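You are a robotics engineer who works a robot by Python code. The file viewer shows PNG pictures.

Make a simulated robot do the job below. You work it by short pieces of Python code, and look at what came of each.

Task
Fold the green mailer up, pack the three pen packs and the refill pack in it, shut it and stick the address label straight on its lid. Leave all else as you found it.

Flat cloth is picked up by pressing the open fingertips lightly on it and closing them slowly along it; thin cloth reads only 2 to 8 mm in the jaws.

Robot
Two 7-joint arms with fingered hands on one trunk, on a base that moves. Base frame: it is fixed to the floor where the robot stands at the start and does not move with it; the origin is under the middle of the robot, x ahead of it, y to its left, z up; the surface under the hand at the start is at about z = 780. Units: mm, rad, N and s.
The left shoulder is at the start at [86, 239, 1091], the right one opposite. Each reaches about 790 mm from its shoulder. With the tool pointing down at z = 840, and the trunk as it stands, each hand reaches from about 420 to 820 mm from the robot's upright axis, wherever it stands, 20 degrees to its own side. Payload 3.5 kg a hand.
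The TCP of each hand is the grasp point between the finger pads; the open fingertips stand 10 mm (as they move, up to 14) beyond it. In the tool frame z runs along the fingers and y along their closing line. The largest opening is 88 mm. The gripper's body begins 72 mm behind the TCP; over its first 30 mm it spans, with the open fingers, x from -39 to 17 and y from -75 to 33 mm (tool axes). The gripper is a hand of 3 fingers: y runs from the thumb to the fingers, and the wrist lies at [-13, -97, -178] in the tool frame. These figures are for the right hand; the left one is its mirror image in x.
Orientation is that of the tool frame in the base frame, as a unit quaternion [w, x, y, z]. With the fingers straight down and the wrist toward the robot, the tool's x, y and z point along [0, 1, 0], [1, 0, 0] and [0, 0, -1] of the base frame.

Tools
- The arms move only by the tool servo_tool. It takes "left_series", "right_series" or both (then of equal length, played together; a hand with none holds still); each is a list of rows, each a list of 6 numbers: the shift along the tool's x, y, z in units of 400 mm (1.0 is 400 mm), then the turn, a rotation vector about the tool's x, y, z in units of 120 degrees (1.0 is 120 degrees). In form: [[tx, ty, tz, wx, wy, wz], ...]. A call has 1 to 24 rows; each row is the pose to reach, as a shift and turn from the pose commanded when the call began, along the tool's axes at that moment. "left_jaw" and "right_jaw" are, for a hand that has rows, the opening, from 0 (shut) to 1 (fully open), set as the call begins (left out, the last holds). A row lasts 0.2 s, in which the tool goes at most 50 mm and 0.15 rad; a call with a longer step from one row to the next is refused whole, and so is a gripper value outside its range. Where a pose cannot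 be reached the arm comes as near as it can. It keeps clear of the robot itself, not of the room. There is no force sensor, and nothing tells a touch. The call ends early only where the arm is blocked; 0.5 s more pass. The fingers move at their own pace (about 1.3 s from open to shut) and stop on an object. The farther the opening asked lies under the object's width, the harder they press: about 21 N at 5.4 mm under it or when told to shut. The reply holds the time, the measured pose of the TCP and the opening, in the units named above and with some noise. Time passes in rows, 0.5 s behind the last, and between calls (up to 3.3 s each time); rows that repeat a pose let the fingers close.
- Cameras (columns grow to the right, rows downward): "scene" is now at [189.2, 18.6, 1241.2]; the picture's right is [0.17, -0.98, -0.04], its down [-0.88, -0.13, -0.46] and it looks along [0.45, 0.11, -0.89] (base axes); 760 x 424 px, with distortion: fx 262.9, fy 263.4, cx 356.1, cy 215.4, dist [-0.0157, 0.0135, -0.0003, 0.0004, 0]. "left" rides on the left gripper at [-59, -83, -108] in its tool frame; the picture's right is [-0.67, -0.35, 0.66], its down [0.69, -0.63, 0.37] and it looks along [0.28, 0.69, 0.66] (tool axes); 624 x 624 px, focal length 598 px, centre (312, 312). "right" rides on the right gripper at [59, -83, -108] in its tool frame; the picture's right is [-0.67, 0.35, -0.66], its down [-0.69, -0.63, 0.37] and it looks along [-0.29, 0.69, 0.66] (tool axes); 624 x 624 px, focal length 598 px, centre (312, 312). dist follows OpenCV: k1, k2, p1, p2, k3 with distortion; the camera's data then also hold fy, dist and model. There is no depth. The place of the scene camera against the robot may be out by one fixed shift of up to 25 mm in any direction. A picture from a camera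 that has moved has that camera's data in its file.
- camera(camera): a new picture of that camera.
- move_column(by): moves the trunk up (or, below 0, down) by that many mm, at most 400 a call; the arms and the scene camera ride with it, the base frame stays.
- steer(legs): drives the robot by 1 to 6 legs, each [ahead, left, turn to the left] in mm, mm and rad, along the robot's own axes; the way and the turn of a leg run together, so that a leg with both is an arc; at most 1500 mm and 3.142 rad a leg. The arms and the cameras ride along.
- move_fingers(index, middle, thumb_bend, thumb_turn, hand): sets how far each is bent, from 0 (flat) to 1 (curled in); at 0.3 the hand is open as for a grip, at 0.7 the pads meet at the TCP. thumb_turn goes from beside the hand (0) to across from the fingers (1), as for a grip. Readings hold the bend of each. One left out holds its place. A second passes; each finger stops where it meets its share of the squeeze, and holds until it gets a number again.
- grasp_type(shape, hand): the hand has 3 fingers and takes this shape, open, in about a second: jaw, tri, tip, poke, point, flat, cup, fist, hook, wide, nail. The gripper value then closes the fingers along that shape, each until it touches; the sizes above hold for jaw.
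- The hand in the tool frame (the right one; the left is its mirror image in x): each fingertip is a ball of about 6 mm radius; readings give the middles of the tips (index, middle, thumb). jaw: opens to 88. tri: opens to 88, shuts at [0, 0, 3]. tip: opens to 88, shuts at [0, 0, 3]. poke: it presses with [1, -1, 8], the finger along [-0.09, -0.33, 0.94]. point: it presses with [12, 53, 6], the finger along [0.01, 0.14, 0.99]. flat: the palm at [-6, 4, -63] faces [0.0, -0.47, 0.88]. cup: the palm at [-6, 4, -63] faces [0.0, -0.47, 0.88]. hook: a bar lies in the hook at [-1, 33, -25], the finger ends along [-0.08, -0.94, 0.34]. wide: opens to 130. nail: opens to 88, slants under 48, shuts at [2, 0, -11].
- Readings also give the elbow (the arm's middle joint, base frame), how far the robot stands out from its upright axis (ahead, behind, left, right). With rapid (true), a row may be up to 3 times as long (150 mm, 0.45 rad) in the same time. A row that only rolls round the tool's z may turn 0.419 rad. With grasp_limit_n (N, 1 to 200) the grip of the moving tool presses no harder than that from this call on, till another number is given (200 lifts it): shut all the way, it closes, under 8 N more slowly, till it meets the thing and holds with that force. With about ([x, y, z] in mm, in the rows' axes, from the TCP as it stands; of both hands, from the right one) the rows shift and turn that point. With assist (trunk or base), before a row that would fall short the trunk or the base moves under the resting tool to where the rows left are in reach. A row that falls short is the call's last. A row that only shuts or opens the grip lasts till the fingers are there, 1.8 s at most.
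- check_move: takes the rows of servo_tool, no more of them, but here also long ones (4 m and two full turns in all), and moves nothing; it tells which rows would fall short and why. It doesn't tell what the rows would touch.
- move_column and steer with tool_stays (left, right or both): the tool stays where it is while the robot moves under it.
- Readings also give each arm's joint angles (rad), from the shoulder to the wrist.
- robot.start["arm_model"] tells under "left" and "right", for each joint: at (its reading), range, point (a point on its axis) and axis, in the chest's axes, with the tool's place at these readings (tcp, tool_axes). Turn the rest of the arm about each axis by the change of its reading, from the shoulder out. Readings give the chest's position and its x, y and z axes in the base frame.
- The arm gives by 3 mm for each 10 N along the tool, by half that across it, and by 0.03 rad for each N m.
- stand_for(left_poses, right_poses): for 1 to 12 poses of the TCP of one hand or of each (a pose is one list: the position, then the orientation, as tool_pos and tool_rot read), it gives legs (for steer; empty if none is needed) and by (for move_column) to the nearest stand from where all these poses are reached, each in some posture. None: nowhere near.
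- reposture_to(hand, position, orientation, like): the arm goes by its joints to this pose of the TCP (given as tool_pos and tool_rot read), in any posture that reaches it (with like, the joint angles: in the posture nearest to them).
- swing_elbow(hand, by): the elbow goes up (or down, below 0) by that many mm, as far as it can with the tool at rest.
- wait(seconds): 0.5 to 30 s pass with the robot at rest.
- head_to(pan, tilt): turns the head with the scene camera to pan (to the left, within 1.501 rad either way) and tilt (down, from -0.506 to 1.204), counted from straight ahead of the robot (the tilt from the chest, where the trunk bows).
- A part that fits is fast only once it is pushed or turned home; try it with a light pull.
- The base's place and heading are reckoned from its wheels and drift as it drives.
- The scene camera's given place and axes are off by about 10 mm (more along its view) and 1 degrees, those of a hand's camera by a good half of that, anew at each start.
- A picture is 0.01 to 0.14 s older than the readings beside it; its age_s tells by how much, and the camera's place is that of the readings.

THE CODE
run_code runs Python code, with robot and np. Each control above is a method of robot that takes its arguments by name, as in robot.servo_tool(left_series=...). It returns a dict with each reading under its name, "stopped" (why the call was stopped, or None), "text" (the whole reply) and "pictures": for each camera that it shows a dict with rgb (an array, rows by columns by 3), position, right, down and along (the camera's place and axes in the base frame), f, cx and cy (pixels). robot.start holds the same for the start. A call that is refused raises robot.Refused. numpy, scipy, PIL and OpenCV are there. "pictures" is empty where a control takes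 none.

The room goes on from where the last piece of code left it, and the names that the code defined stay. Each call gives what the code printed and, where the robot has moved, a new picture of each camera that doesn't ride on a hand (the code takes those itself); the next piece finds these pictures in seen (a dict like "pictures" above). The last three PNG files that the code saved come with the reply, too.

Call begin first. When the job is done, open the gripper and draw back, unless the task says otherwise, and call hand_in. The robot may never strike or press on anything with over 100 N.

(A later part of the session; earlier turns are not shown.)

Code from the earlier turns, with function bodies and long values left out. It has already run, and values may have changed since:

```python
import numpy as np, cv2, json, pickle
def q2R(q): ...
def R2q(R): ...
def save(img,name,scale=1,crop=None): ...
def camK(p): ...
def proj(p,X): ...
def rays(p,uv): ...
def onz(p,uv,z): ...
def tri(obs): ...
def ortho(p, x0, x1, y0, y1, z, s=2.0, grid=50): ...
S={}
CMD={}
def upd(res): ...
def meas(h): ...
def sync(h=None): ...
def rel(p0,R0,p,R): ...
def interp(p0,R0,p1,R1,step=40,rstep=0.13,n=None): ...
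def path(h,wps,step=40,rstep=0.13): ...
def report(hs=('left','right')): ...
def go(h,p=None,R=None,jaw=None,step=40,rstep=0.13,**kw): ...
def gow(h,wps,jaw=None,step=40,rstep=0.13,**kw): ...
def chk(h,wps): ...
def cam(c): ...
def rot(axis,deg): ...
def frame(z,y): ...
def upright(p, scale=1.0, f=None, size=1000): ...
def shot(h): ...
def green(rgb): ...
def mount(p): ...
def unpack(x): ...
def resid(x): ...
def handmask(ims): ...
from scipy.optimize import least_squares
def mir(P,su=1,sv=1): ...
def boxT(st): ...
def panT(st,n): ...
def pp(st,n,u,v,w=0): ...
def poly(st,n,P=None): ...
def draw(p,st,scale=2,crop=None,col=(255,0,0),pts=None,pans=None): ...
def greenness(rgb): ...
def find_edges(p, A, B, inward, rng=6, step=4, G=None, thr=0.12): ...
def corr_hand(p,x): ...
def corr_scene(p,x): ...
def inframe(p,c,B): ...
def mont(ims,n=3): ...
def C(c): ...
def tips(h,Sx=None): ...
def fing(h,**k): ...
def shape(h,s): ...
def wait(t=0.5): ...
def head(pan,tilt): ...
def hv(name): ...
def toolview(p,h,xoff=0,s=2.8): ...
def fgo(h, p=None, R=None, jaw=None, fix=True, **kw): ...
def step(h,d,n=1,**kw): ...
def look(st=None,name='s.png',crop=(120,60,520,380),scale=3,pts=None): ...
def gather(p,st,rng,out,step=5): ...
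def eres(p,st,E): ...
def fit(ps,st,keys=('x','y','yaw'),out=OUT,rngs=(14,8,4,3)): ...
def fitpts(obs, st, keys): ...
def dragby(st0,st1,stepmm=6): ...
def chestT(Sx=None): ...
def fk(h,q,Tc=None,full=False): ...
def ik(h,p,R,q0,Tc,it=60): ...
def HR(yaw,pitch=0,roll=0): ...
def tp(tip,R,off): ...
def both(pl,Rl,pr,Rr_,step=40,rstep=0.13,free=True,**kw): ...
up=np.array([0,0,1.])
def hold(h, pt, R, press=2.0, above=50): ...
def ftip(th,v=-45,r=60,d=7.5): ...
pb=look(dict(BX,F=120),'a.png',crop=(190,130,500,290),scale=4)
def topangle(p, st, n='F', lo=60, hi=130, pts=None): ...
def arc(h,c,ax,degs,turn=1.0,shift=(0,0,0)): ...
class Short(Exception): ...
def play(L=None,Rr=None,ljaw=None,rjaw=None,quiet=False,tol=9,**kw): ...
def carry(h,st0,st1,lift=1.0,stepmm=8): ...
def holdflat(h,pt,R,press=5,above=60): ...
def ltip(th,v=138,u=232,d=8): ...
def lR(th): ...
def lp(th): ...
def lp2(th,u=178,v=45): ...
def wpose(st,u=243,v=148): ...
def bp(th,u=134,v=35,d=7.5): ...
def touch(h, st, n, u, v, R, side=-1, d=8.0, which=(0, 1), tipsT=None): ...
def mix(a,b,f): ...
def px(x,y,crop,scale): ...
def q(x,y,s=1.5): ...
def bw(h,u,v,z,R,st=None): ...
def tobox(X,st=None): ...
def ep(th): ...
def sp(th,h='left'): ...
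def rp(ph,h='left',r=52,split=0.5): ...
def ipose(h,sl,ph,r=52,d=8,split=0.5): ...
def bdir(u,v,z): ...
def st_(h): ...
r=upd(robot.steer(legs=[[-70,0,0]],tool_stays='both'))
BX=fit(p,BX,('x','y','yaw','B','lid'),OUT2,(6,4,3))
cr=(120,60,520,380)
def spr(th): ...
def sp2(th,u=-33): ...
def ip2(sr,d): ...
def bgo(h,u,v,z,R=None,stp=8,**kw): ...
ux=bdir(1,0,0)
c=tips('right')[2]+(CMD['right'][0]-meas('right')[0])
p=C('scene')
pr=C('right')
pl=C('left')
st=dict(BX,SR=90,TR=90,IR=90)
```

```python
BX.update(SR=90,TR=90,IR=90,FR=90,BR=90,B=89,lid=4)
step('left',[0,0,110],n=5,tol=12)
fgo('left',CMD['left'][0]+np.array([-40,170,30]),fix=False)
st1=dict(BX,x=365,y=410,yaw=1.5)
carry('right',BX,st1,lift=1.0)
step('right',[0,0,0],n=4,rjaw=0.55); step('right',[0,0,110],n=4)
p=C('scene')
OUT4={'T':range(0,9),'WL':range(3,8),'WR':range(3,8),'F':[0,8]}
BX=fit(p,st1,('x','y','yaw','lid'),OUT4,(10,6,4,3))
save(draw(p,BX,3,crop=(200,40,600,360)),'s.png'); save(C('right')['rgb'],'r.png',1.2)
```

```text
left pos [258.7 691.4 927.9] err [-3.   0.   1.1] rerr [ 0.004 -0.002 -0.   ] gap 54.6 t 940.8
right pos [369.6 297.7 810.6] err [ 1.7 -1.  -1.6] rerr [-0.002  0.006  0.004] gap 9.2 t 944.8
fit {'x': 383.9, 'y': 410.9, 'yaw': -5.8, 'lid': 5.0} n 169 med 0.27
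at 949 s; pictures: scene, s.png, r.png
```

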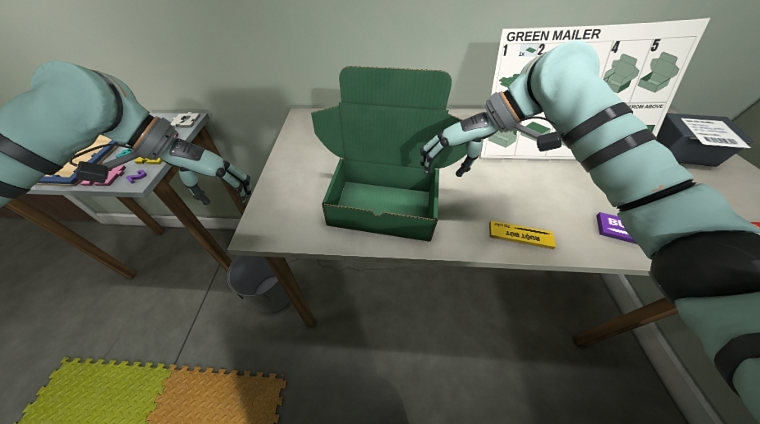

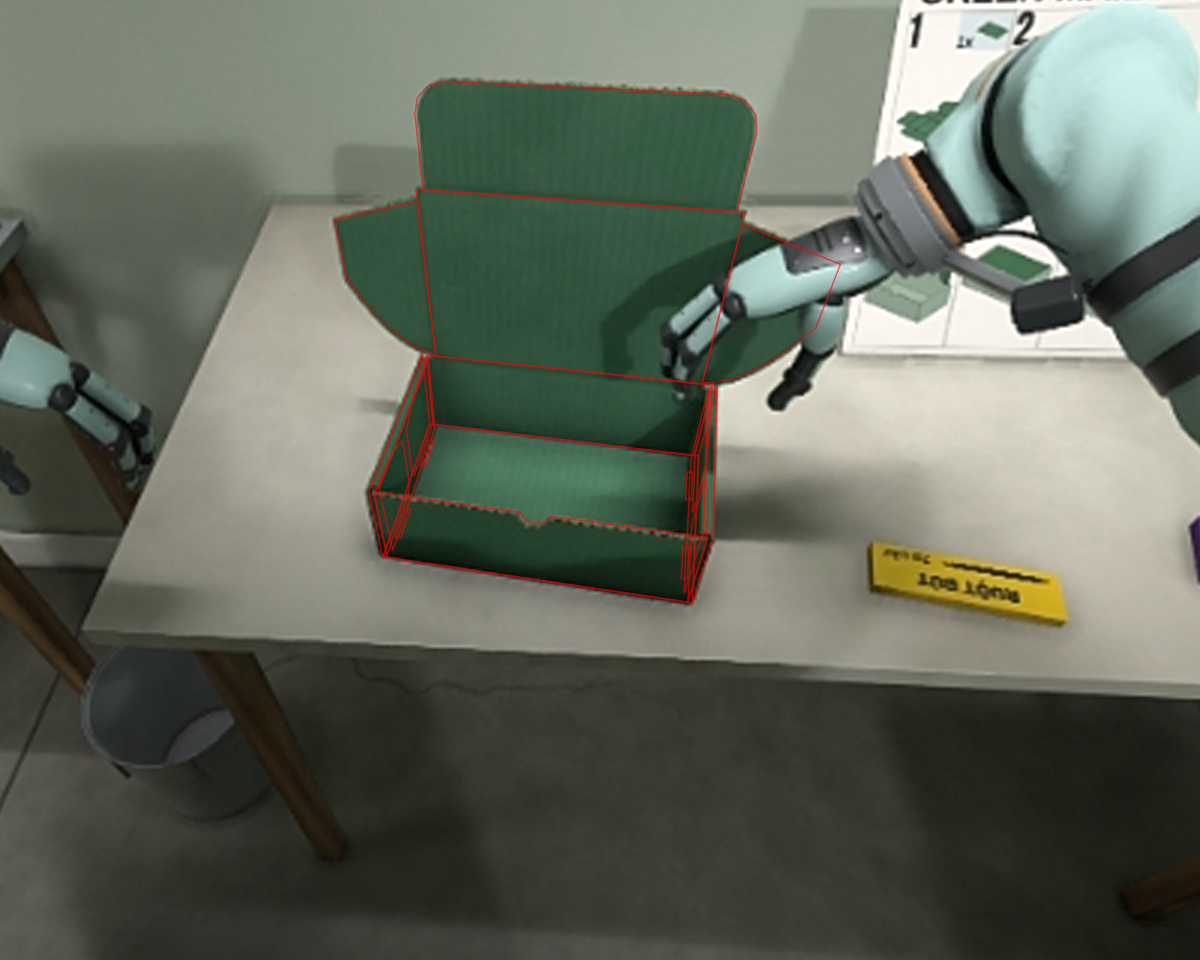

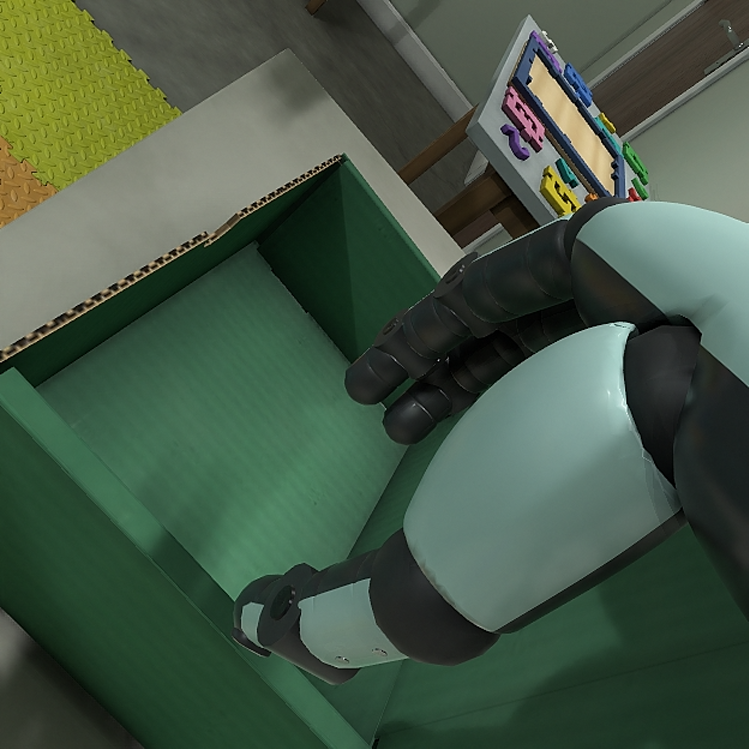

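```python
fgo('right',[260,150,940],HR(50),jaw=1.0,fix=False)
fgo('left',[40,830,930],HR(-10),fix=False)
print(S['left_elbow'],S['right_elbow'],S['stands out'])
r=upd(robot.steer(legs=[[0,-300,0],[130,0,0]])); print(r['stopped'],S['robot x, y, heading']); sync(); report()
head(-0.1,0.75)
p=C('scene'); save(p['rgb'],'s.png',2)
```

```text
right pos [258.9 151.1 939.9] err [-1.1  1.1 -0.1] rerr [ 0.006  0.006 -0.004] gap 82.6 t 950.7
STOPPED: None ['left hand out of reach, approached as far as the arm can: row 10 (row 10: the arm is stretched; short by 17.0 mm and 0.0 rad)']
left pos [ 55.2 833.7 921. ] err [15.2  3.7 -9. ] rerr [-0.019  0.057 -0.02 ] gap 54.7 t 953.3
Traceback (most recent call last):
  File "code112", line 2, in <module>
    fgo('left',[40,830,930],HR(-10),fix=False)
    ~~~^^^^^^^^^^^^^^^^^^^^^^^^^^^^^^^^^^^^^^^
Short: stopped
at 953 s; pictures: scene
```

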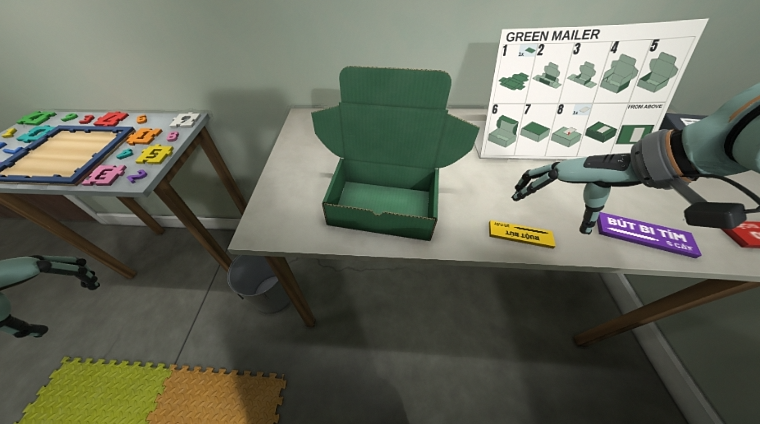

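```python
fgo('left',[110,800,920],HR(-10),fix=False)
print(S['left_elbow'],S['right_elbow'],S['stands out'])
r=upd(robot.steer(legs=[[0,-300,0],[130,0,0]])); print(r['stopped'],S['robot x, y, heading']); sync(); report()
head(-0.1,0.75)
p=C('scene'); save(p['rgb'],'s.png',2)
```

```text
STOPPED: None []
left pos [ 97.  799.2 932.1] err [-13.   -0.8  12.1] rerr [ 0.023 -0.064  0.027] gap 54.7 t 955.1
Traceback (most recent call last):
  File "code113", line 1, in <module>
    fgo('left',[110,800,920],HR(-10),fix=False)
    ~~~^^^^^^^^^^^^^^^^^^^^^^^^^^^^^^^^^^^^^^^^
Short: stopped
at 955 s; pictures: scene
```

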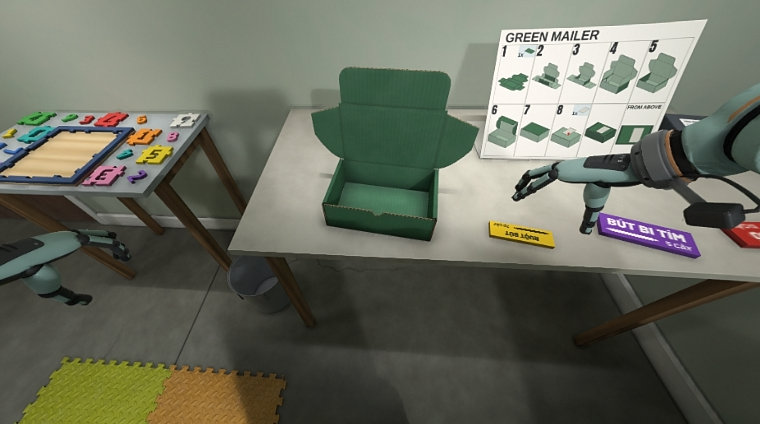

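```python
fgo('left',[110,800,920],HR(-10),fix=False)
print(S['left_elbow'],S['right_elbow'],S['stands out'])
r=upd(robot.steer(legs=[[0,-300,0],[130,0,0]])); print(r['stopped'],S['robot x, y, heading']); sync(); report()
head(-0.1,0.75)
p=C('scene'); save(p['rgb'],'s.png',2)
```

```text
left pos [109.5 799.7 921.7] err [-0.5 -0.3  1.7] rerr [0.    0.006 0.   ] gap 54.7 t 956.0
[-244.2, 853.6, 1287.1] [-45.7, -94.6, 1031.7] [595.0, 262.0, 522.0, 575.0]
None [-155.1, 92.8, -0.003]
left pos [241.1 487.6 919. ] err [0. 0. 0.] rerr [0. 0. 0.] gap 54.7 t 959.6
right pos [ 386.6 -161.6  938. ] err [0. 0. 0.] rerr [0. 0. 0.] gap 82.6 t 959.6
at 961 s; pictures: scene, s.png
```

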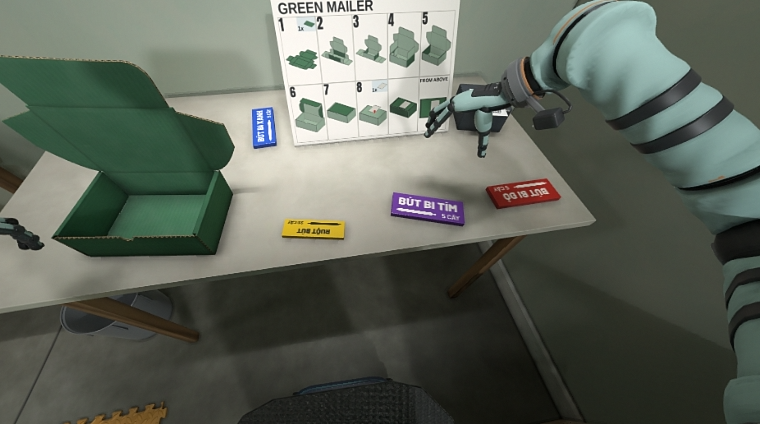

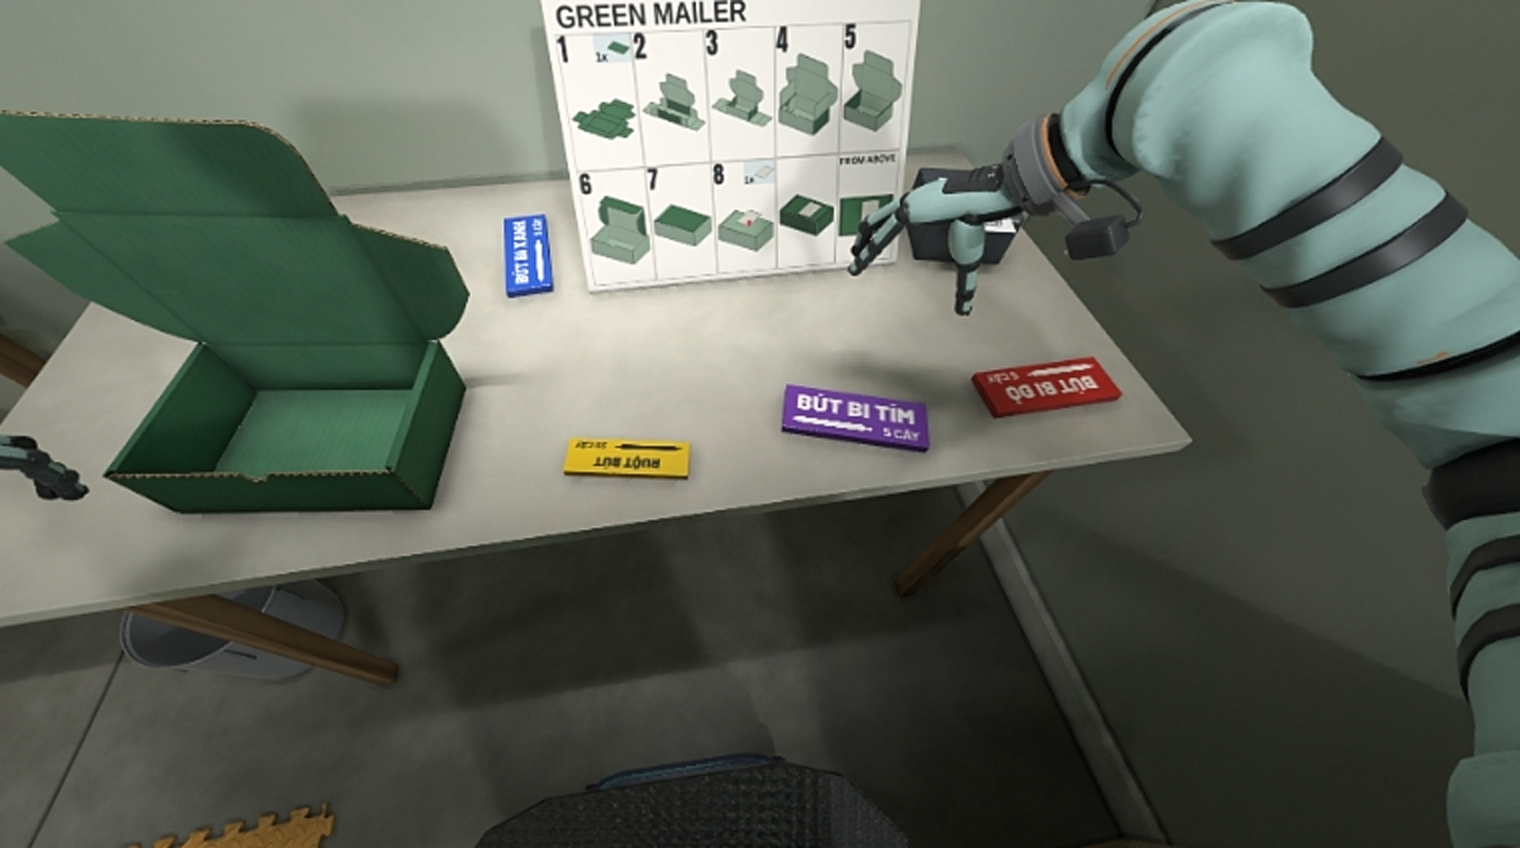

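```python
print('wall',onz(p,[(965/2,490/2),(1130/2,835/2)],0))
code='''
HUE={'yellow':(18,35),'purple':(125,150),'red':(-8,6),'blue':(103,120)}
def cmask(p,n):
    hsv=cv2.cvtColor(p['rgb'],cv2.COLOR_RGB2HSV).astype(int); h=hsv[...,0]; lo,hi=HUE[n]
    if lo<0: h=np.where(h>90,h-180,h)
    return ((h>=lo)&(h<=hi)&(hsv[...,1]>120)&(hsv[...,2]>35)).astype(np.uint8)
def cub(x,z0=779.):
    cx,cy,yaw,L,W,H=x[:6]; R=rot('z',yaw)
    return np.array([np.array([cx,cy,z0])+R@np.array([a*W/2,b*L/2,c*H]) for c in(0,1) for a,b in((-1,-1),(-1,1),(1,1),(1,-1))])
def outline(p,n,x,z0=779.,pad=25):
    m=cmask(p,n); uv=proj(p,cub(x,z0)); roi=np.zeros_like(m); cv2.fillConvexPoly(roi,cv2.convexHull(np.round(uv).astype(np.int32)),1)
    m&=cv2.dilate(roi,np.ones((2*pad+1,)*2,np.uint8)); m=cv2.morphologyEx(m,cv2.MORPH_CLOSE,np.ones((3,3),np.uint8))
    cs,_=cv2.findContours(m,cv2.RETR_EXTERNAL,cv2.CHAIN_APPROX_NONE)
    if not cs: return np.zeros((0,2))
    c=max(cs,key=cv2.contourArea); hull=cv2.convexHull(c); c=c[:,0].astype(float)
    keep=[abs(cv2.pointPolygonTest(hull,(a,b),True))<1.5 and 1<a<m.shape[1]-2 and 1<b<m.shape[0]-2 for a,b in c]
    return c[keep]
def sdist(uv,pts):
    h=uv[cv2.convexHull(uv.astype(np.float32),returnPoints=False)[:,0]]; cen=h.mean(0); D=[]
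    for a,b in zip(h,np.roll(h,-1,0)):
        n=np.array([b[1]-a[1],a[0]-b[0]]); n/=np.linalg.norm(n)+1e-9
        if (a-cen)@n<0: n=-n
        D.append((pts-a)@n)
    return np.max(D,0)+0.5
def fitcub(ps,n,x0,free=(0,1,2,3,4,5),z0=779.,pad=25):
    x=np.array(x0,float); free=list(free); O=[outline(p,n,x,z0,pad) for p in ps]
    def f(y):
        z=x.copy(); z[free]=y
        return np.concatenate([sdist(proj(p,cub(z,z0)),o) for p,o in zip(ps,O) if len(o)]+[(y-x[free])/30])
    s=least_squares(f,x[free],loss='soft_l1'); s=least_squares(f,s.x,loss='cauchy'); r=f(s.x); x[free]=s.x
    print(n,x.round(1),'n',[len(o) for o in O],'med %.2f'%np.median(abs(r))); return x
def drawcub(p,xs,scale=1,z0=779.,crop=None):
    im=cv2.resize(p['rgb'],None,fx=scale,fy=scale,interpolation=cv2.INTER_CUBIC)
    for x in xs:
        uv=np.round((proj(p,cub(x,z0))+.5)*scale-.5).astype(int)
        for a,b in[(0,1),(1,2),(2,3),(3,0),(4,5),(5,6),(6,7),(7,4),(0,4),(1,5),(2,6),(3,7)]: cv2.line(im,tuple(map(int,uv[a])),tuple(map(int,uv[b])),(0,255,255),1)
    return im if crop is None else im[int(crop[1]*scale):int(crop[3]*scale),int(crop[0]*scale):int(crop[2]*scale)]
'''
open('/workdir/runs/start0/lib10.py','w').write(code); exec(code)
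PK={'yellow':[332,105,-8,130,45,10],'purple':[355,-145,-20,165,60,16],'red':[380,-385,0,165,60,16],'blue':[680,230,90,165,60,16]}
for n in PK: PK[n]=fitcub([p],n,PK[n],free=(0,1,2,3,4))
ps0=p
save(drawcub(p,PK.values(),3,crop=(220,80,600,280)),'s.png')
r=upd(robot.swing_elbow(hand='left',by=-200)); print(S['left_elbow'])
```

```text
wall [[ 595.224 -724.693    0.   ]
 [-151.598 -740.135    0.   ]]
yellow [330.4 108.6  -9.1 125.6  38.3  10. ] n [152] med 0.23
purple [ 349.8 -137.9  -17.3  150.8   49.4   16. ] n [180] med 0.24
red [ 365.5 -370.9    2.3  149.5   53.4   16. ] n [161] med 0.26
blue [669.4 228.3  95.6 143.5  54.9  16. ] n [113] med 0.25
[-129.0, 613.3, 1078.4]
at 963 s; pictures: scene, s.png
```

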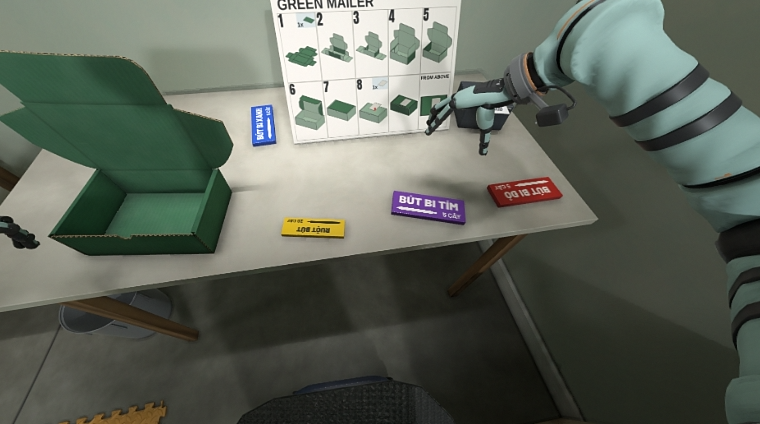

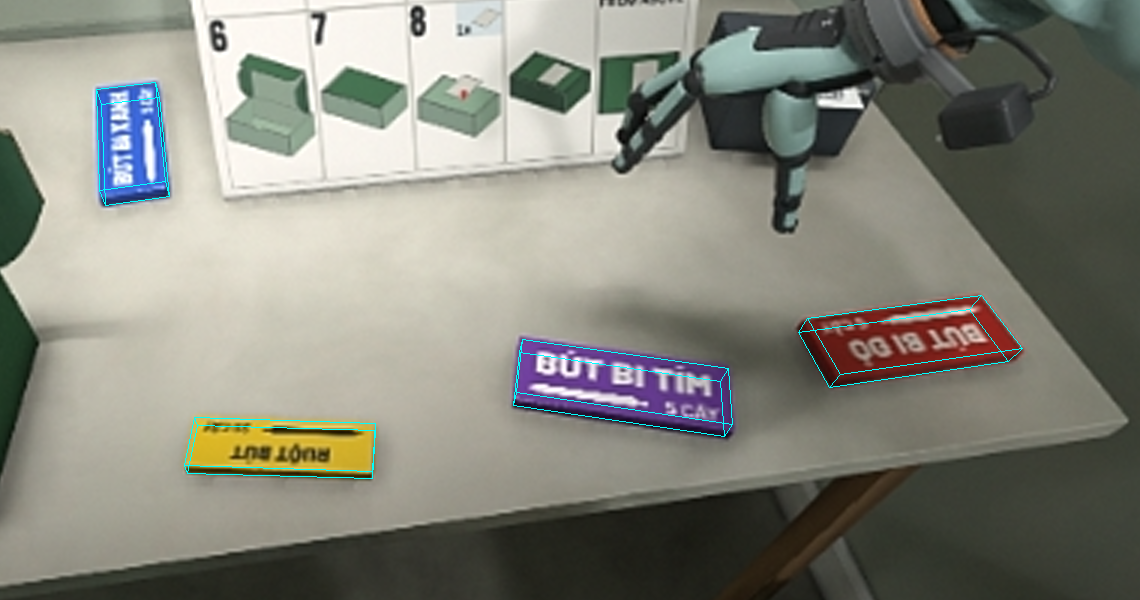

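```python
def viewpose(h,X,R,uv=(220,220),dist=280):
    p=C(h); m,mR=meas(h); c,v=rays(p,[uv]); ct=mR.T@(c-m); vt=mR.T@v[0]
    return np.array(X,float)-R@(ct+vt*dist),R
X=np.array([*PK['purple'][:2],790])
P,R=viewpose('right',X,HR(30,-20),(200,260),300); print(P)
chk('right',[(P,R)])
P2,R2=viewpose('right',X,HR(50,0),(200,260),280); print(P2)
chk('right',[(P2,R2)])
print(S['chest position'])
```

```text
[ 302.805 -194.758  931.251]
every row is in reach
right fingertips at the last pose, as now bent (base frame): [[341.0, -168.0, 915.0], [348.0, -180.0, 913.0], [263.0, -219.0, 950.0]]
[ 306.765 -232.229  884.305]
every row is in reach
right fingertips at the last pose, as now bent (base frame): [[336.0, -192.0, 885.0], [347.0, -200.0, 883.0], [276.0, -271.0, 886.0]]
[-112.3, 95.1, 1078.5]
at 963 s; pictures: scene
```

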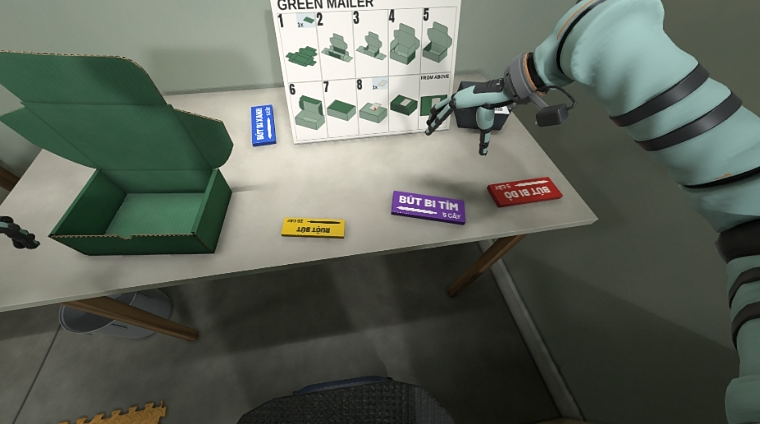

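```python
fgo('right',P2,R2,fix=False); pa=C('right')
P3,R3=viewpose('right',X,HR(-10,0),(170,230),280); print(P3)
fgo('right',P3,R3,fix=False); pb=C('right'); p=C('scene')
x=fitcub([pa,pb],'purple',PK['purple'],pad=30)
save(mont([drawcub(pa,[x]),drawcub(pb,[x])],2),'r.png',1.2); print(S['right_elbow'])
```

```text
right pos [ 309.2 -232.8  886.3] err [ 2.4 -0.6  2. ] rerr [ 0.001 -0.003 -0.002] gap 82.6 t 964.8
[ 244.268 -166.044  887.593]
right hand would fall short: row 8, 9 (row 8: joint 4 at its end (1 is at the shoulder); short by 10.0 mm and 0.105 rad; another posture of the arm reaches the last pose; with assist the robot looks for a place from which the rows are in reach)
right fingertips at the last pose, as now bent (base frame): [[293.0, -171.0, 886.0], [292.0, -184.0, 884.0], [195.0, -159.0, 887.0]]
Traceback (most recent call last):
  File "code117", line 3, in <module>
    fgo('right',P3,R3,fix=False); pb=C('right'); p=C('scene')
    ~~~^^^^^^^^^^^^^^^^^^^^^^^^^
Short: would fall short; nothing moved in this call
at 965 s; pictures: scene
```

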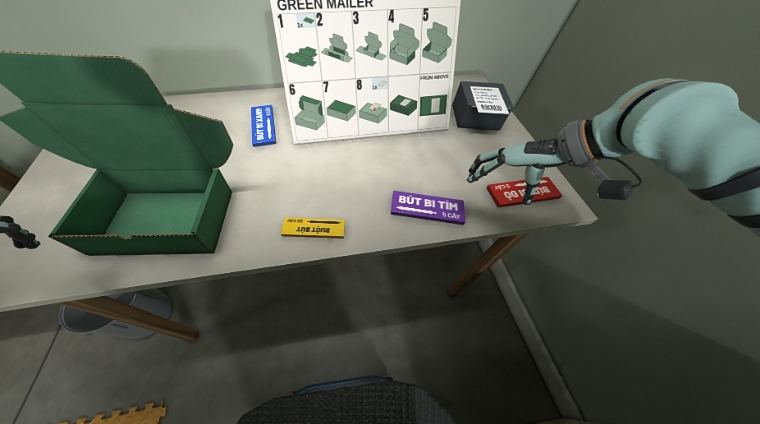

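```python
r=upd(robot.steer(legs=[[-60,0,0]])); sync(); print(S['robot x, y, heading'])
fgo('right',P3,R3,fix=False); pb=C('right'); p=C('scene')
x=fitcub([pa,pb],'purple',PK['purple'],pad=30)
x1=fitcub([pa],'purple',x,pad=30);x2=fitcub([pb],'purple',x,pad=30)
save(mont([drawcub(pa,[x]),drawcub(pb,[x])],2),'r.png',1.2); print(S['right_elbow'])
```

```text
[-210.9, 92.1, -0.005]
right pos [ 243.8 -163.2  887.9] err [-0.5  2.8  0.3] rerr [-0.002 -0.004  0.002] gap 82.6 t 969.2
purple [ 349.8 -137.4  -17.   153.    54.6   13. ] n [541, 708] med 0.40
purple [ 350.6 -137.3  -17.   154.4   57.9    8.7] n [541] med 0.26
purple [ 350.8 -137.5  -17.1  153.9   56.3   11.5] n [708] med 0.21
[22.8, -409.7, 1034.6]
at 969 s; pictures: scene, r.png
```

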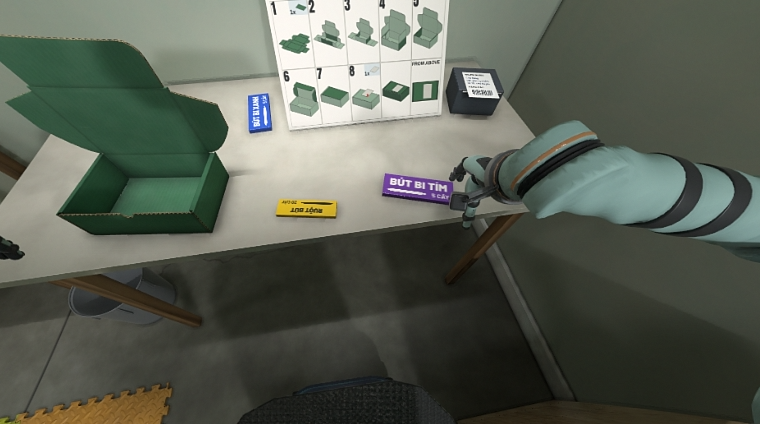

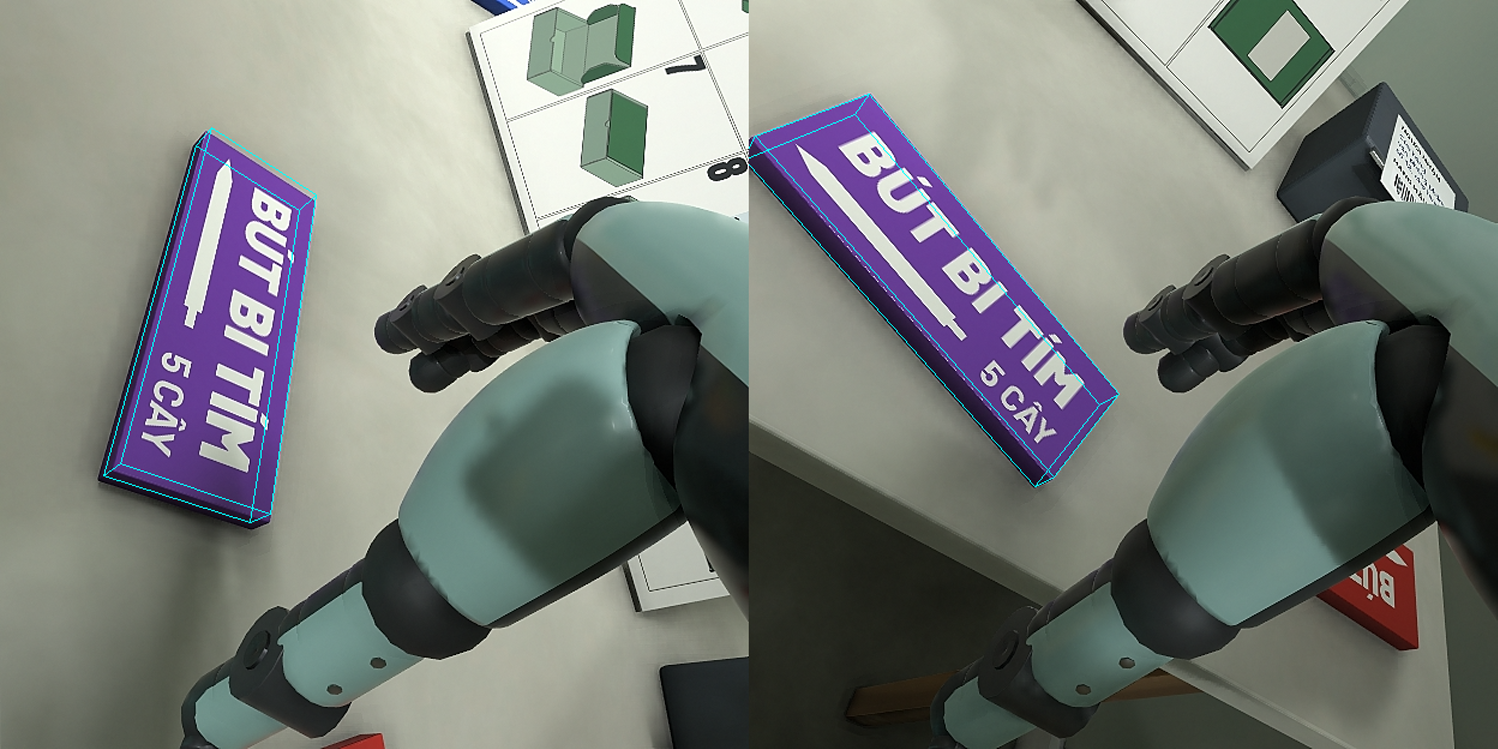

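```python
PK['purple']=np.array([350,-137.5,-17,154,56,14])
def pick(h,x,yaw,z=790.5,jaw=0.9,lim=12):
    R=HR(yaw); c=np.array([x[0],x[1],z])
    fgo(h,c+up*70,R,jaw=jaw,fix=False); fgo(h,c+up*22,R)
    im=C(h)
    step(h,[0,0,-22],n=3); report([h]); print(tips(h).round(1))
    step(h,[0,0,0],n=5,grasp_limit_n=lim,**{h[0]+'jaw':0.0}); report([h])
    step(h,[0,0,24],n=3); im2=C(h); report([h])
    return im,im2
a,b=pick('right',PK['purple'],-17)
save(mont([drawcub(a,[PK['purple']]),b['rgb']],2),'r.png',1.2)
```

```text
right pos [ 350.2 -139.2  859.5] err [ 0.2 -1.7 -1. ] rerr [ 0.001  0.008 -0.001] gap 80.7 t 970.3
right pos [ 349.4 -138.   812.1] err [-0.6 -0.5 -0.4] rerr [-0.002 -0.004  0.001] gap 78.9 t 971.1
right pos [ 350.6 -135.9  789. ] err [ 0.6  1.6 -1.5] rerr [-0.002 -0.007 -0.001] gap 78.9 t 972.1
[[ 395.5 -144.8  786. ]
 [ 390.9 -157.5  786.2]
 [ 306.2 -123.   787.1]]
right pos [ 350.5 -135.8  789.2] err [ 0.5  1.7 -1.3] rerr [-0.002 -0.007 -0.003] gap 56.5 t 974.8
right pos [ 348.2 -135.2  813.3] err [-1.8  2.3 -1.2] rerr [ 0.001 -0.004  0.   ] gap 56.8 t 975.9
at 976 s; pictures: scene, r.png
```

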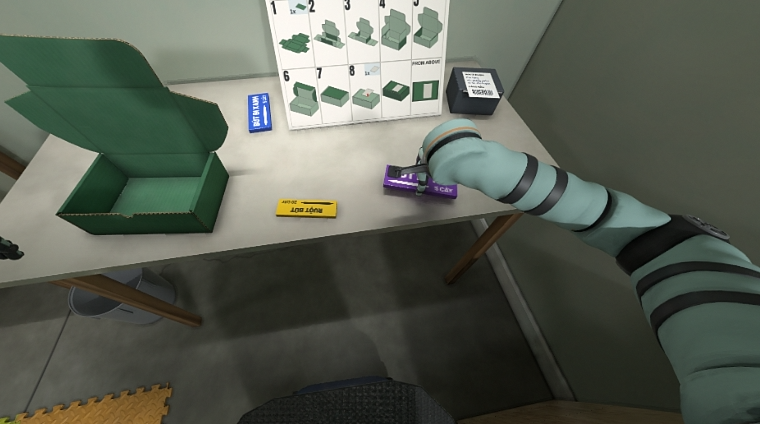

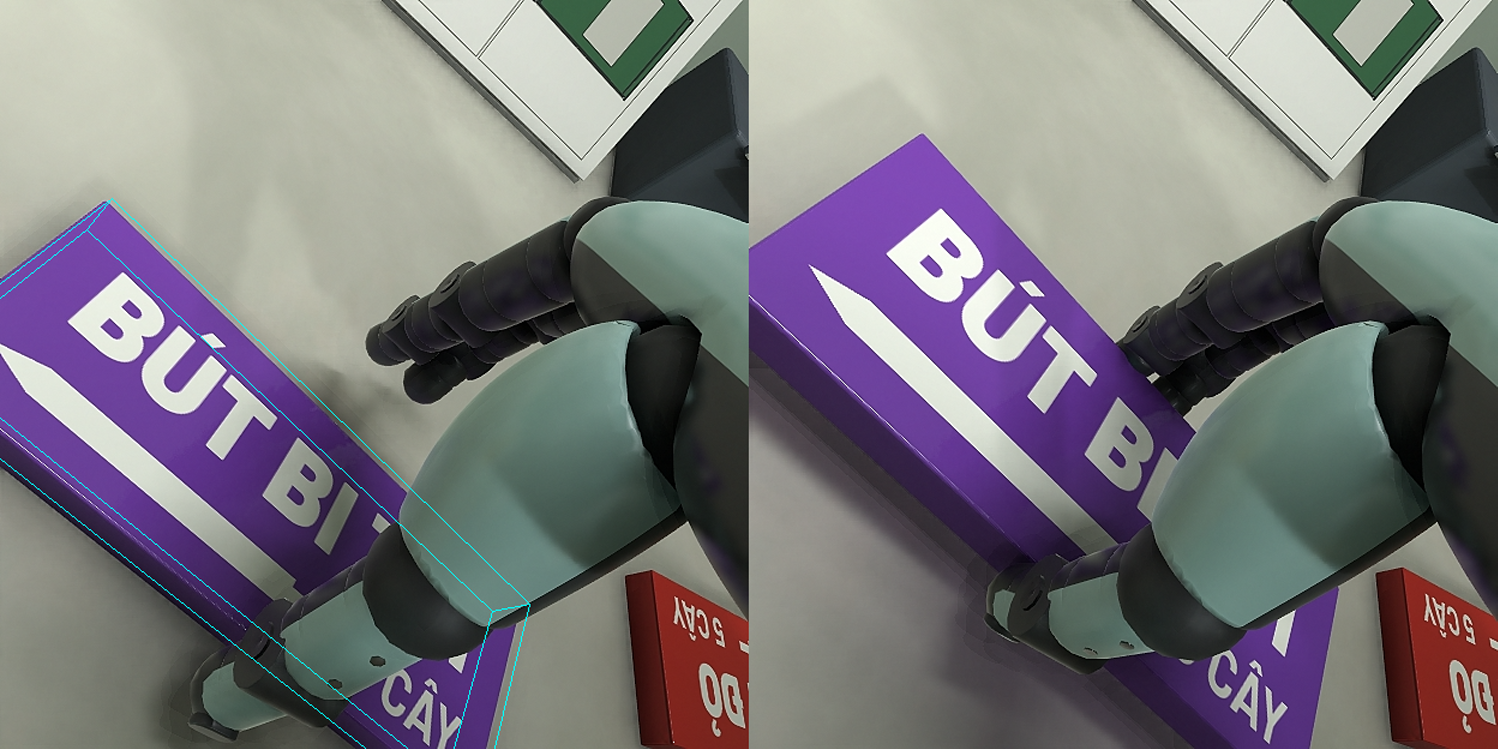

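```python
go('right',[350,-137,915],HR(-6),step=25,quiet=True)
r=upd(robot.steer(legs=[[0,270,0]])); sync(); print(S['robot x, y, heading'],r['stopped'])
head(0.1,0.68)
p=C('scene'); BX=fit(p,BX,('x','y','yaw','lid'),OUT4,(10,6,4,3))
cr=(160,40,560,360); save(draw(p,BX,3,crop=cr),'s.png')
R=HR(BX['yaw']); chk('right',[(pp(BX,'base',0,0,130),R),(pp(BX,'base',0,0,10),R)])
```

```text
[-208.7, 361.2, -0.002] None
fit {'x': 385.2, 'y': 410.2, 'yaw': -5.9, 'lid': 4.9} n 188 med 0.22
every row is in reach
right fingertips at the last pose, as now bent (base frame): [[424.0, 409.0, 786.0], [421.0, 396.0, 788.0], [358.0, 411.0, 788.0]]
at 981 s; pictures: scene, s.png
```

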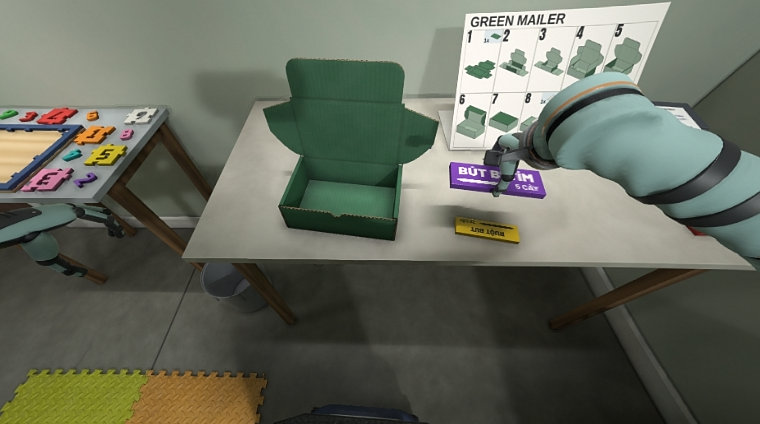

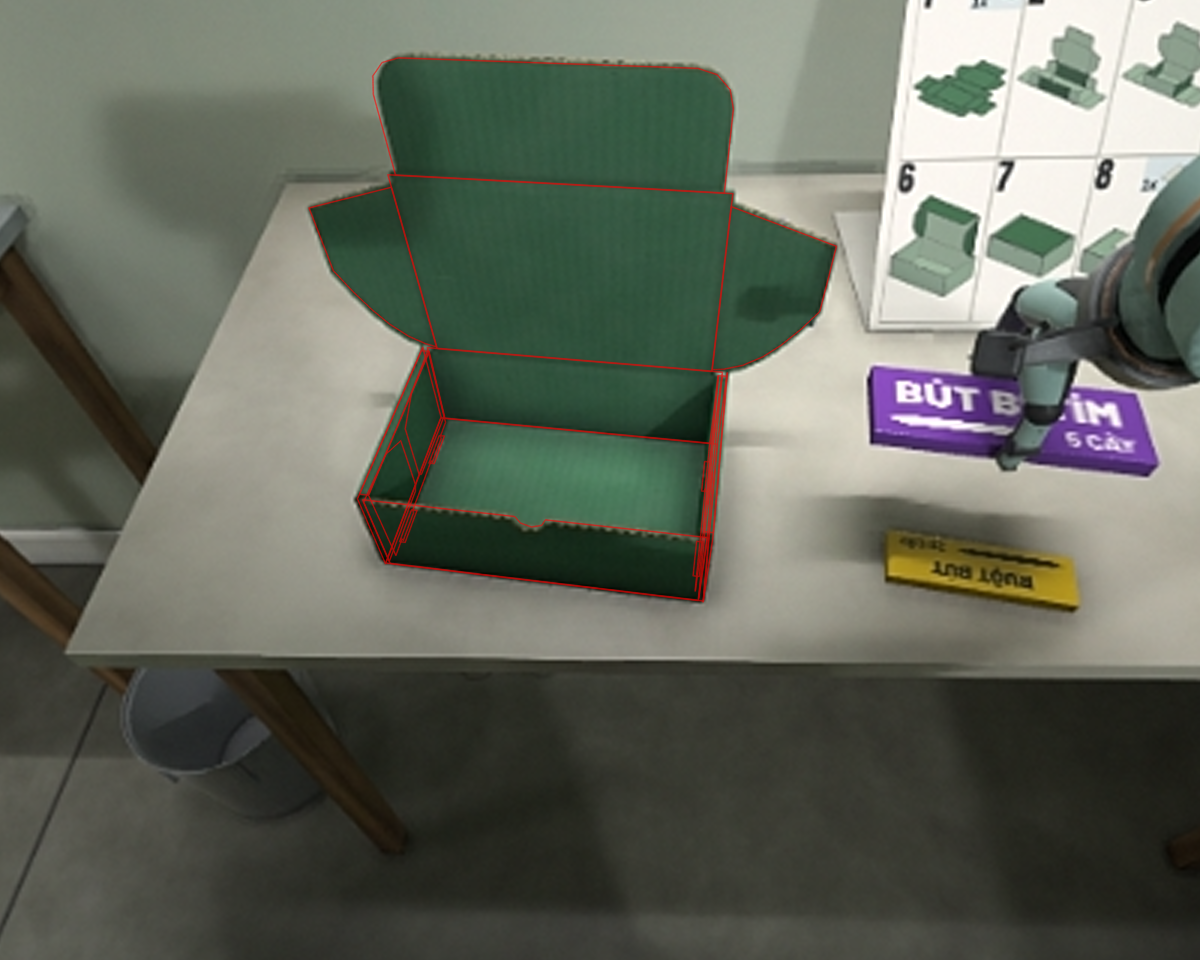

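```python
gow('right',[(pp(BX,'base',-10,-200,125),R,30),(pp(BX,'base',0,0,115),R,30)])
fgo('right',pp(BX,'base',2,0,45),R,step=20)
p=C('scene'); pr=C('right'); save(draw(p,BX,3,crop=cr),'s.png'); save(draw(pr,BX,1.2),'r.png')
```

```text
right pos [388.2 408.8 895. ] err [ 3.  -1.4 -1.7] rerr [-0.    -0.003  0.005] gap 56.9 t 983.5
right pos [387.4 410.6 826.8] err [0.2 0.6 0.1] rerr [ 0.     0.003 -0.002] gap 56.9 t 986.0
at 986 s; pictures: scene, s.png, r.png
```

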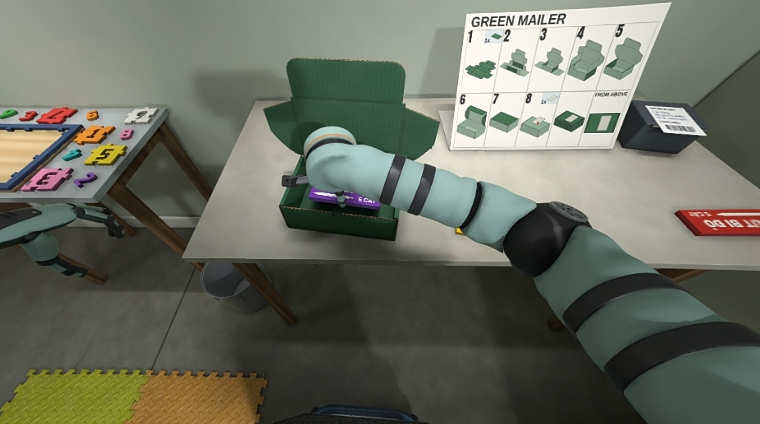

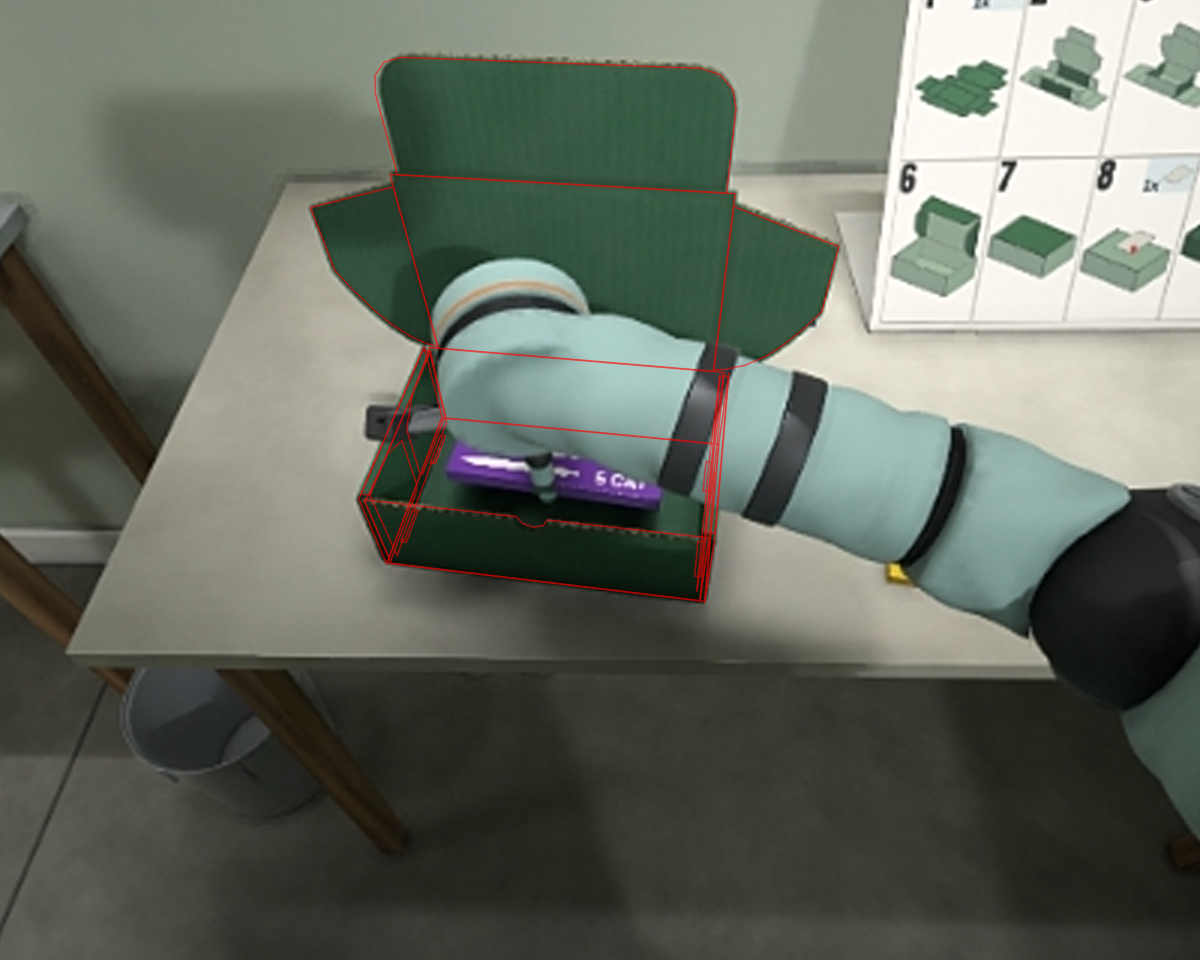

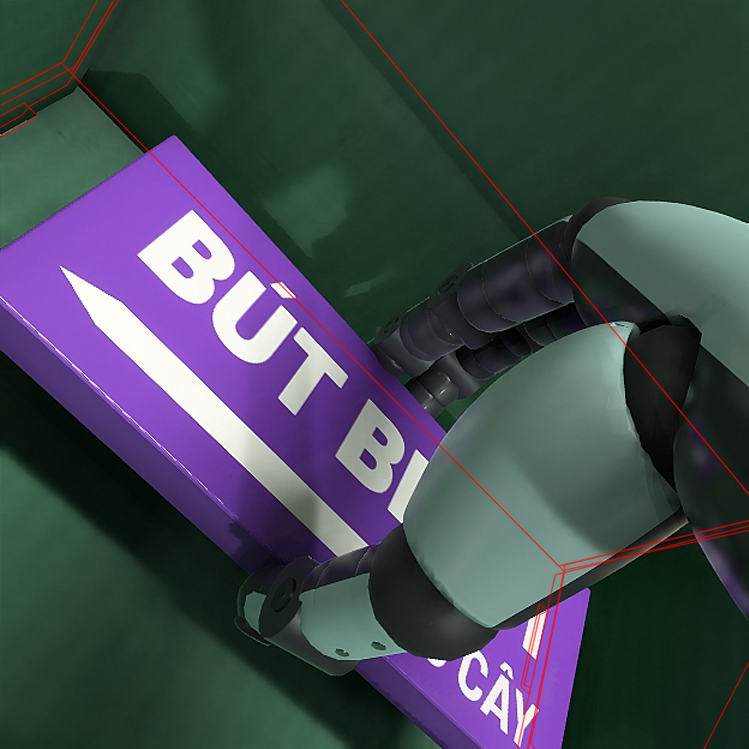

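```python
step('right',[0,0,-33.5],n=4); st_('right')
step('right',[0,0,0],n=2,rjaw=0.8); st_('right')
step('right',[-5,0,110],n=4); pr=C('right')
gow('right',[(np.array([340,130,915.]),HR(0))],jaw=0.9)
p=C('scene'); st=fit(p,BX,('x','y','yaw','lid'),OUT4,(6,4,3)); save(draw(p,st,3,crop=cr),'s.png')
r=upd(robot.steer(legs=[[0,-420,0]])); sync(); print(S['robot x, y, heading'],r['stopped'],S['right_elbow']); report()
head(-0.3,0.75)
p=C('scene'); PK['red']=fitcub([p],'red',[365.5,-371,2.3,154,56,14],free=(0,1,2))
save(drawcub(p,[PK['red']],2),'s2.png')
```

```text
right tcp [[ 1.2  0.7 12.1]] err [-0.7  0.8  0.6] tips [[37.8, 5.1, 7.1], [37.0, -7.6, 8.9], [-27.2, 0.7, 9.5]] [0.4, 0.43, 0.5, 1.0]
right tcp [[ 1.2  0.7 12.1]] err [-0.7  0.7  0.6] tips [[43.9, 5.4, 7.6], [42.6, -8.1, 8.2], [-40.5, 0.6, 9.4]] [0.35, 0.38, 0.38, 0.98]
right pos [338.8 130.3 913.9] err [-1.2  0.3 -1.1] rerr [ 0.     0.003 -0.003] gap 79.5 t 992.9
fit {'x': 385.1, 'y': 410.1, 'yaw': -5.9, 'lid': 5.0} n 187 med 0.24
[-210.8, -62.8, -0.001] None [74.6, -520.8, 1007.5]
left pos [176.4 338.8 919. ] err [0. 0. 0.] rerr [0. 0. 0.] gap 54.7 t 996.1
right pos [ 337.5 -287.1  914.5] err [0. 0. 0.] rerr [0. 0. 0.] gap 79.5 t 996.1
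red [ 366.1 -376.     2.9  154.    56.    14. ] n [146] med 0.35
at 997 s; pictures: scene, s.png, s2.png
```

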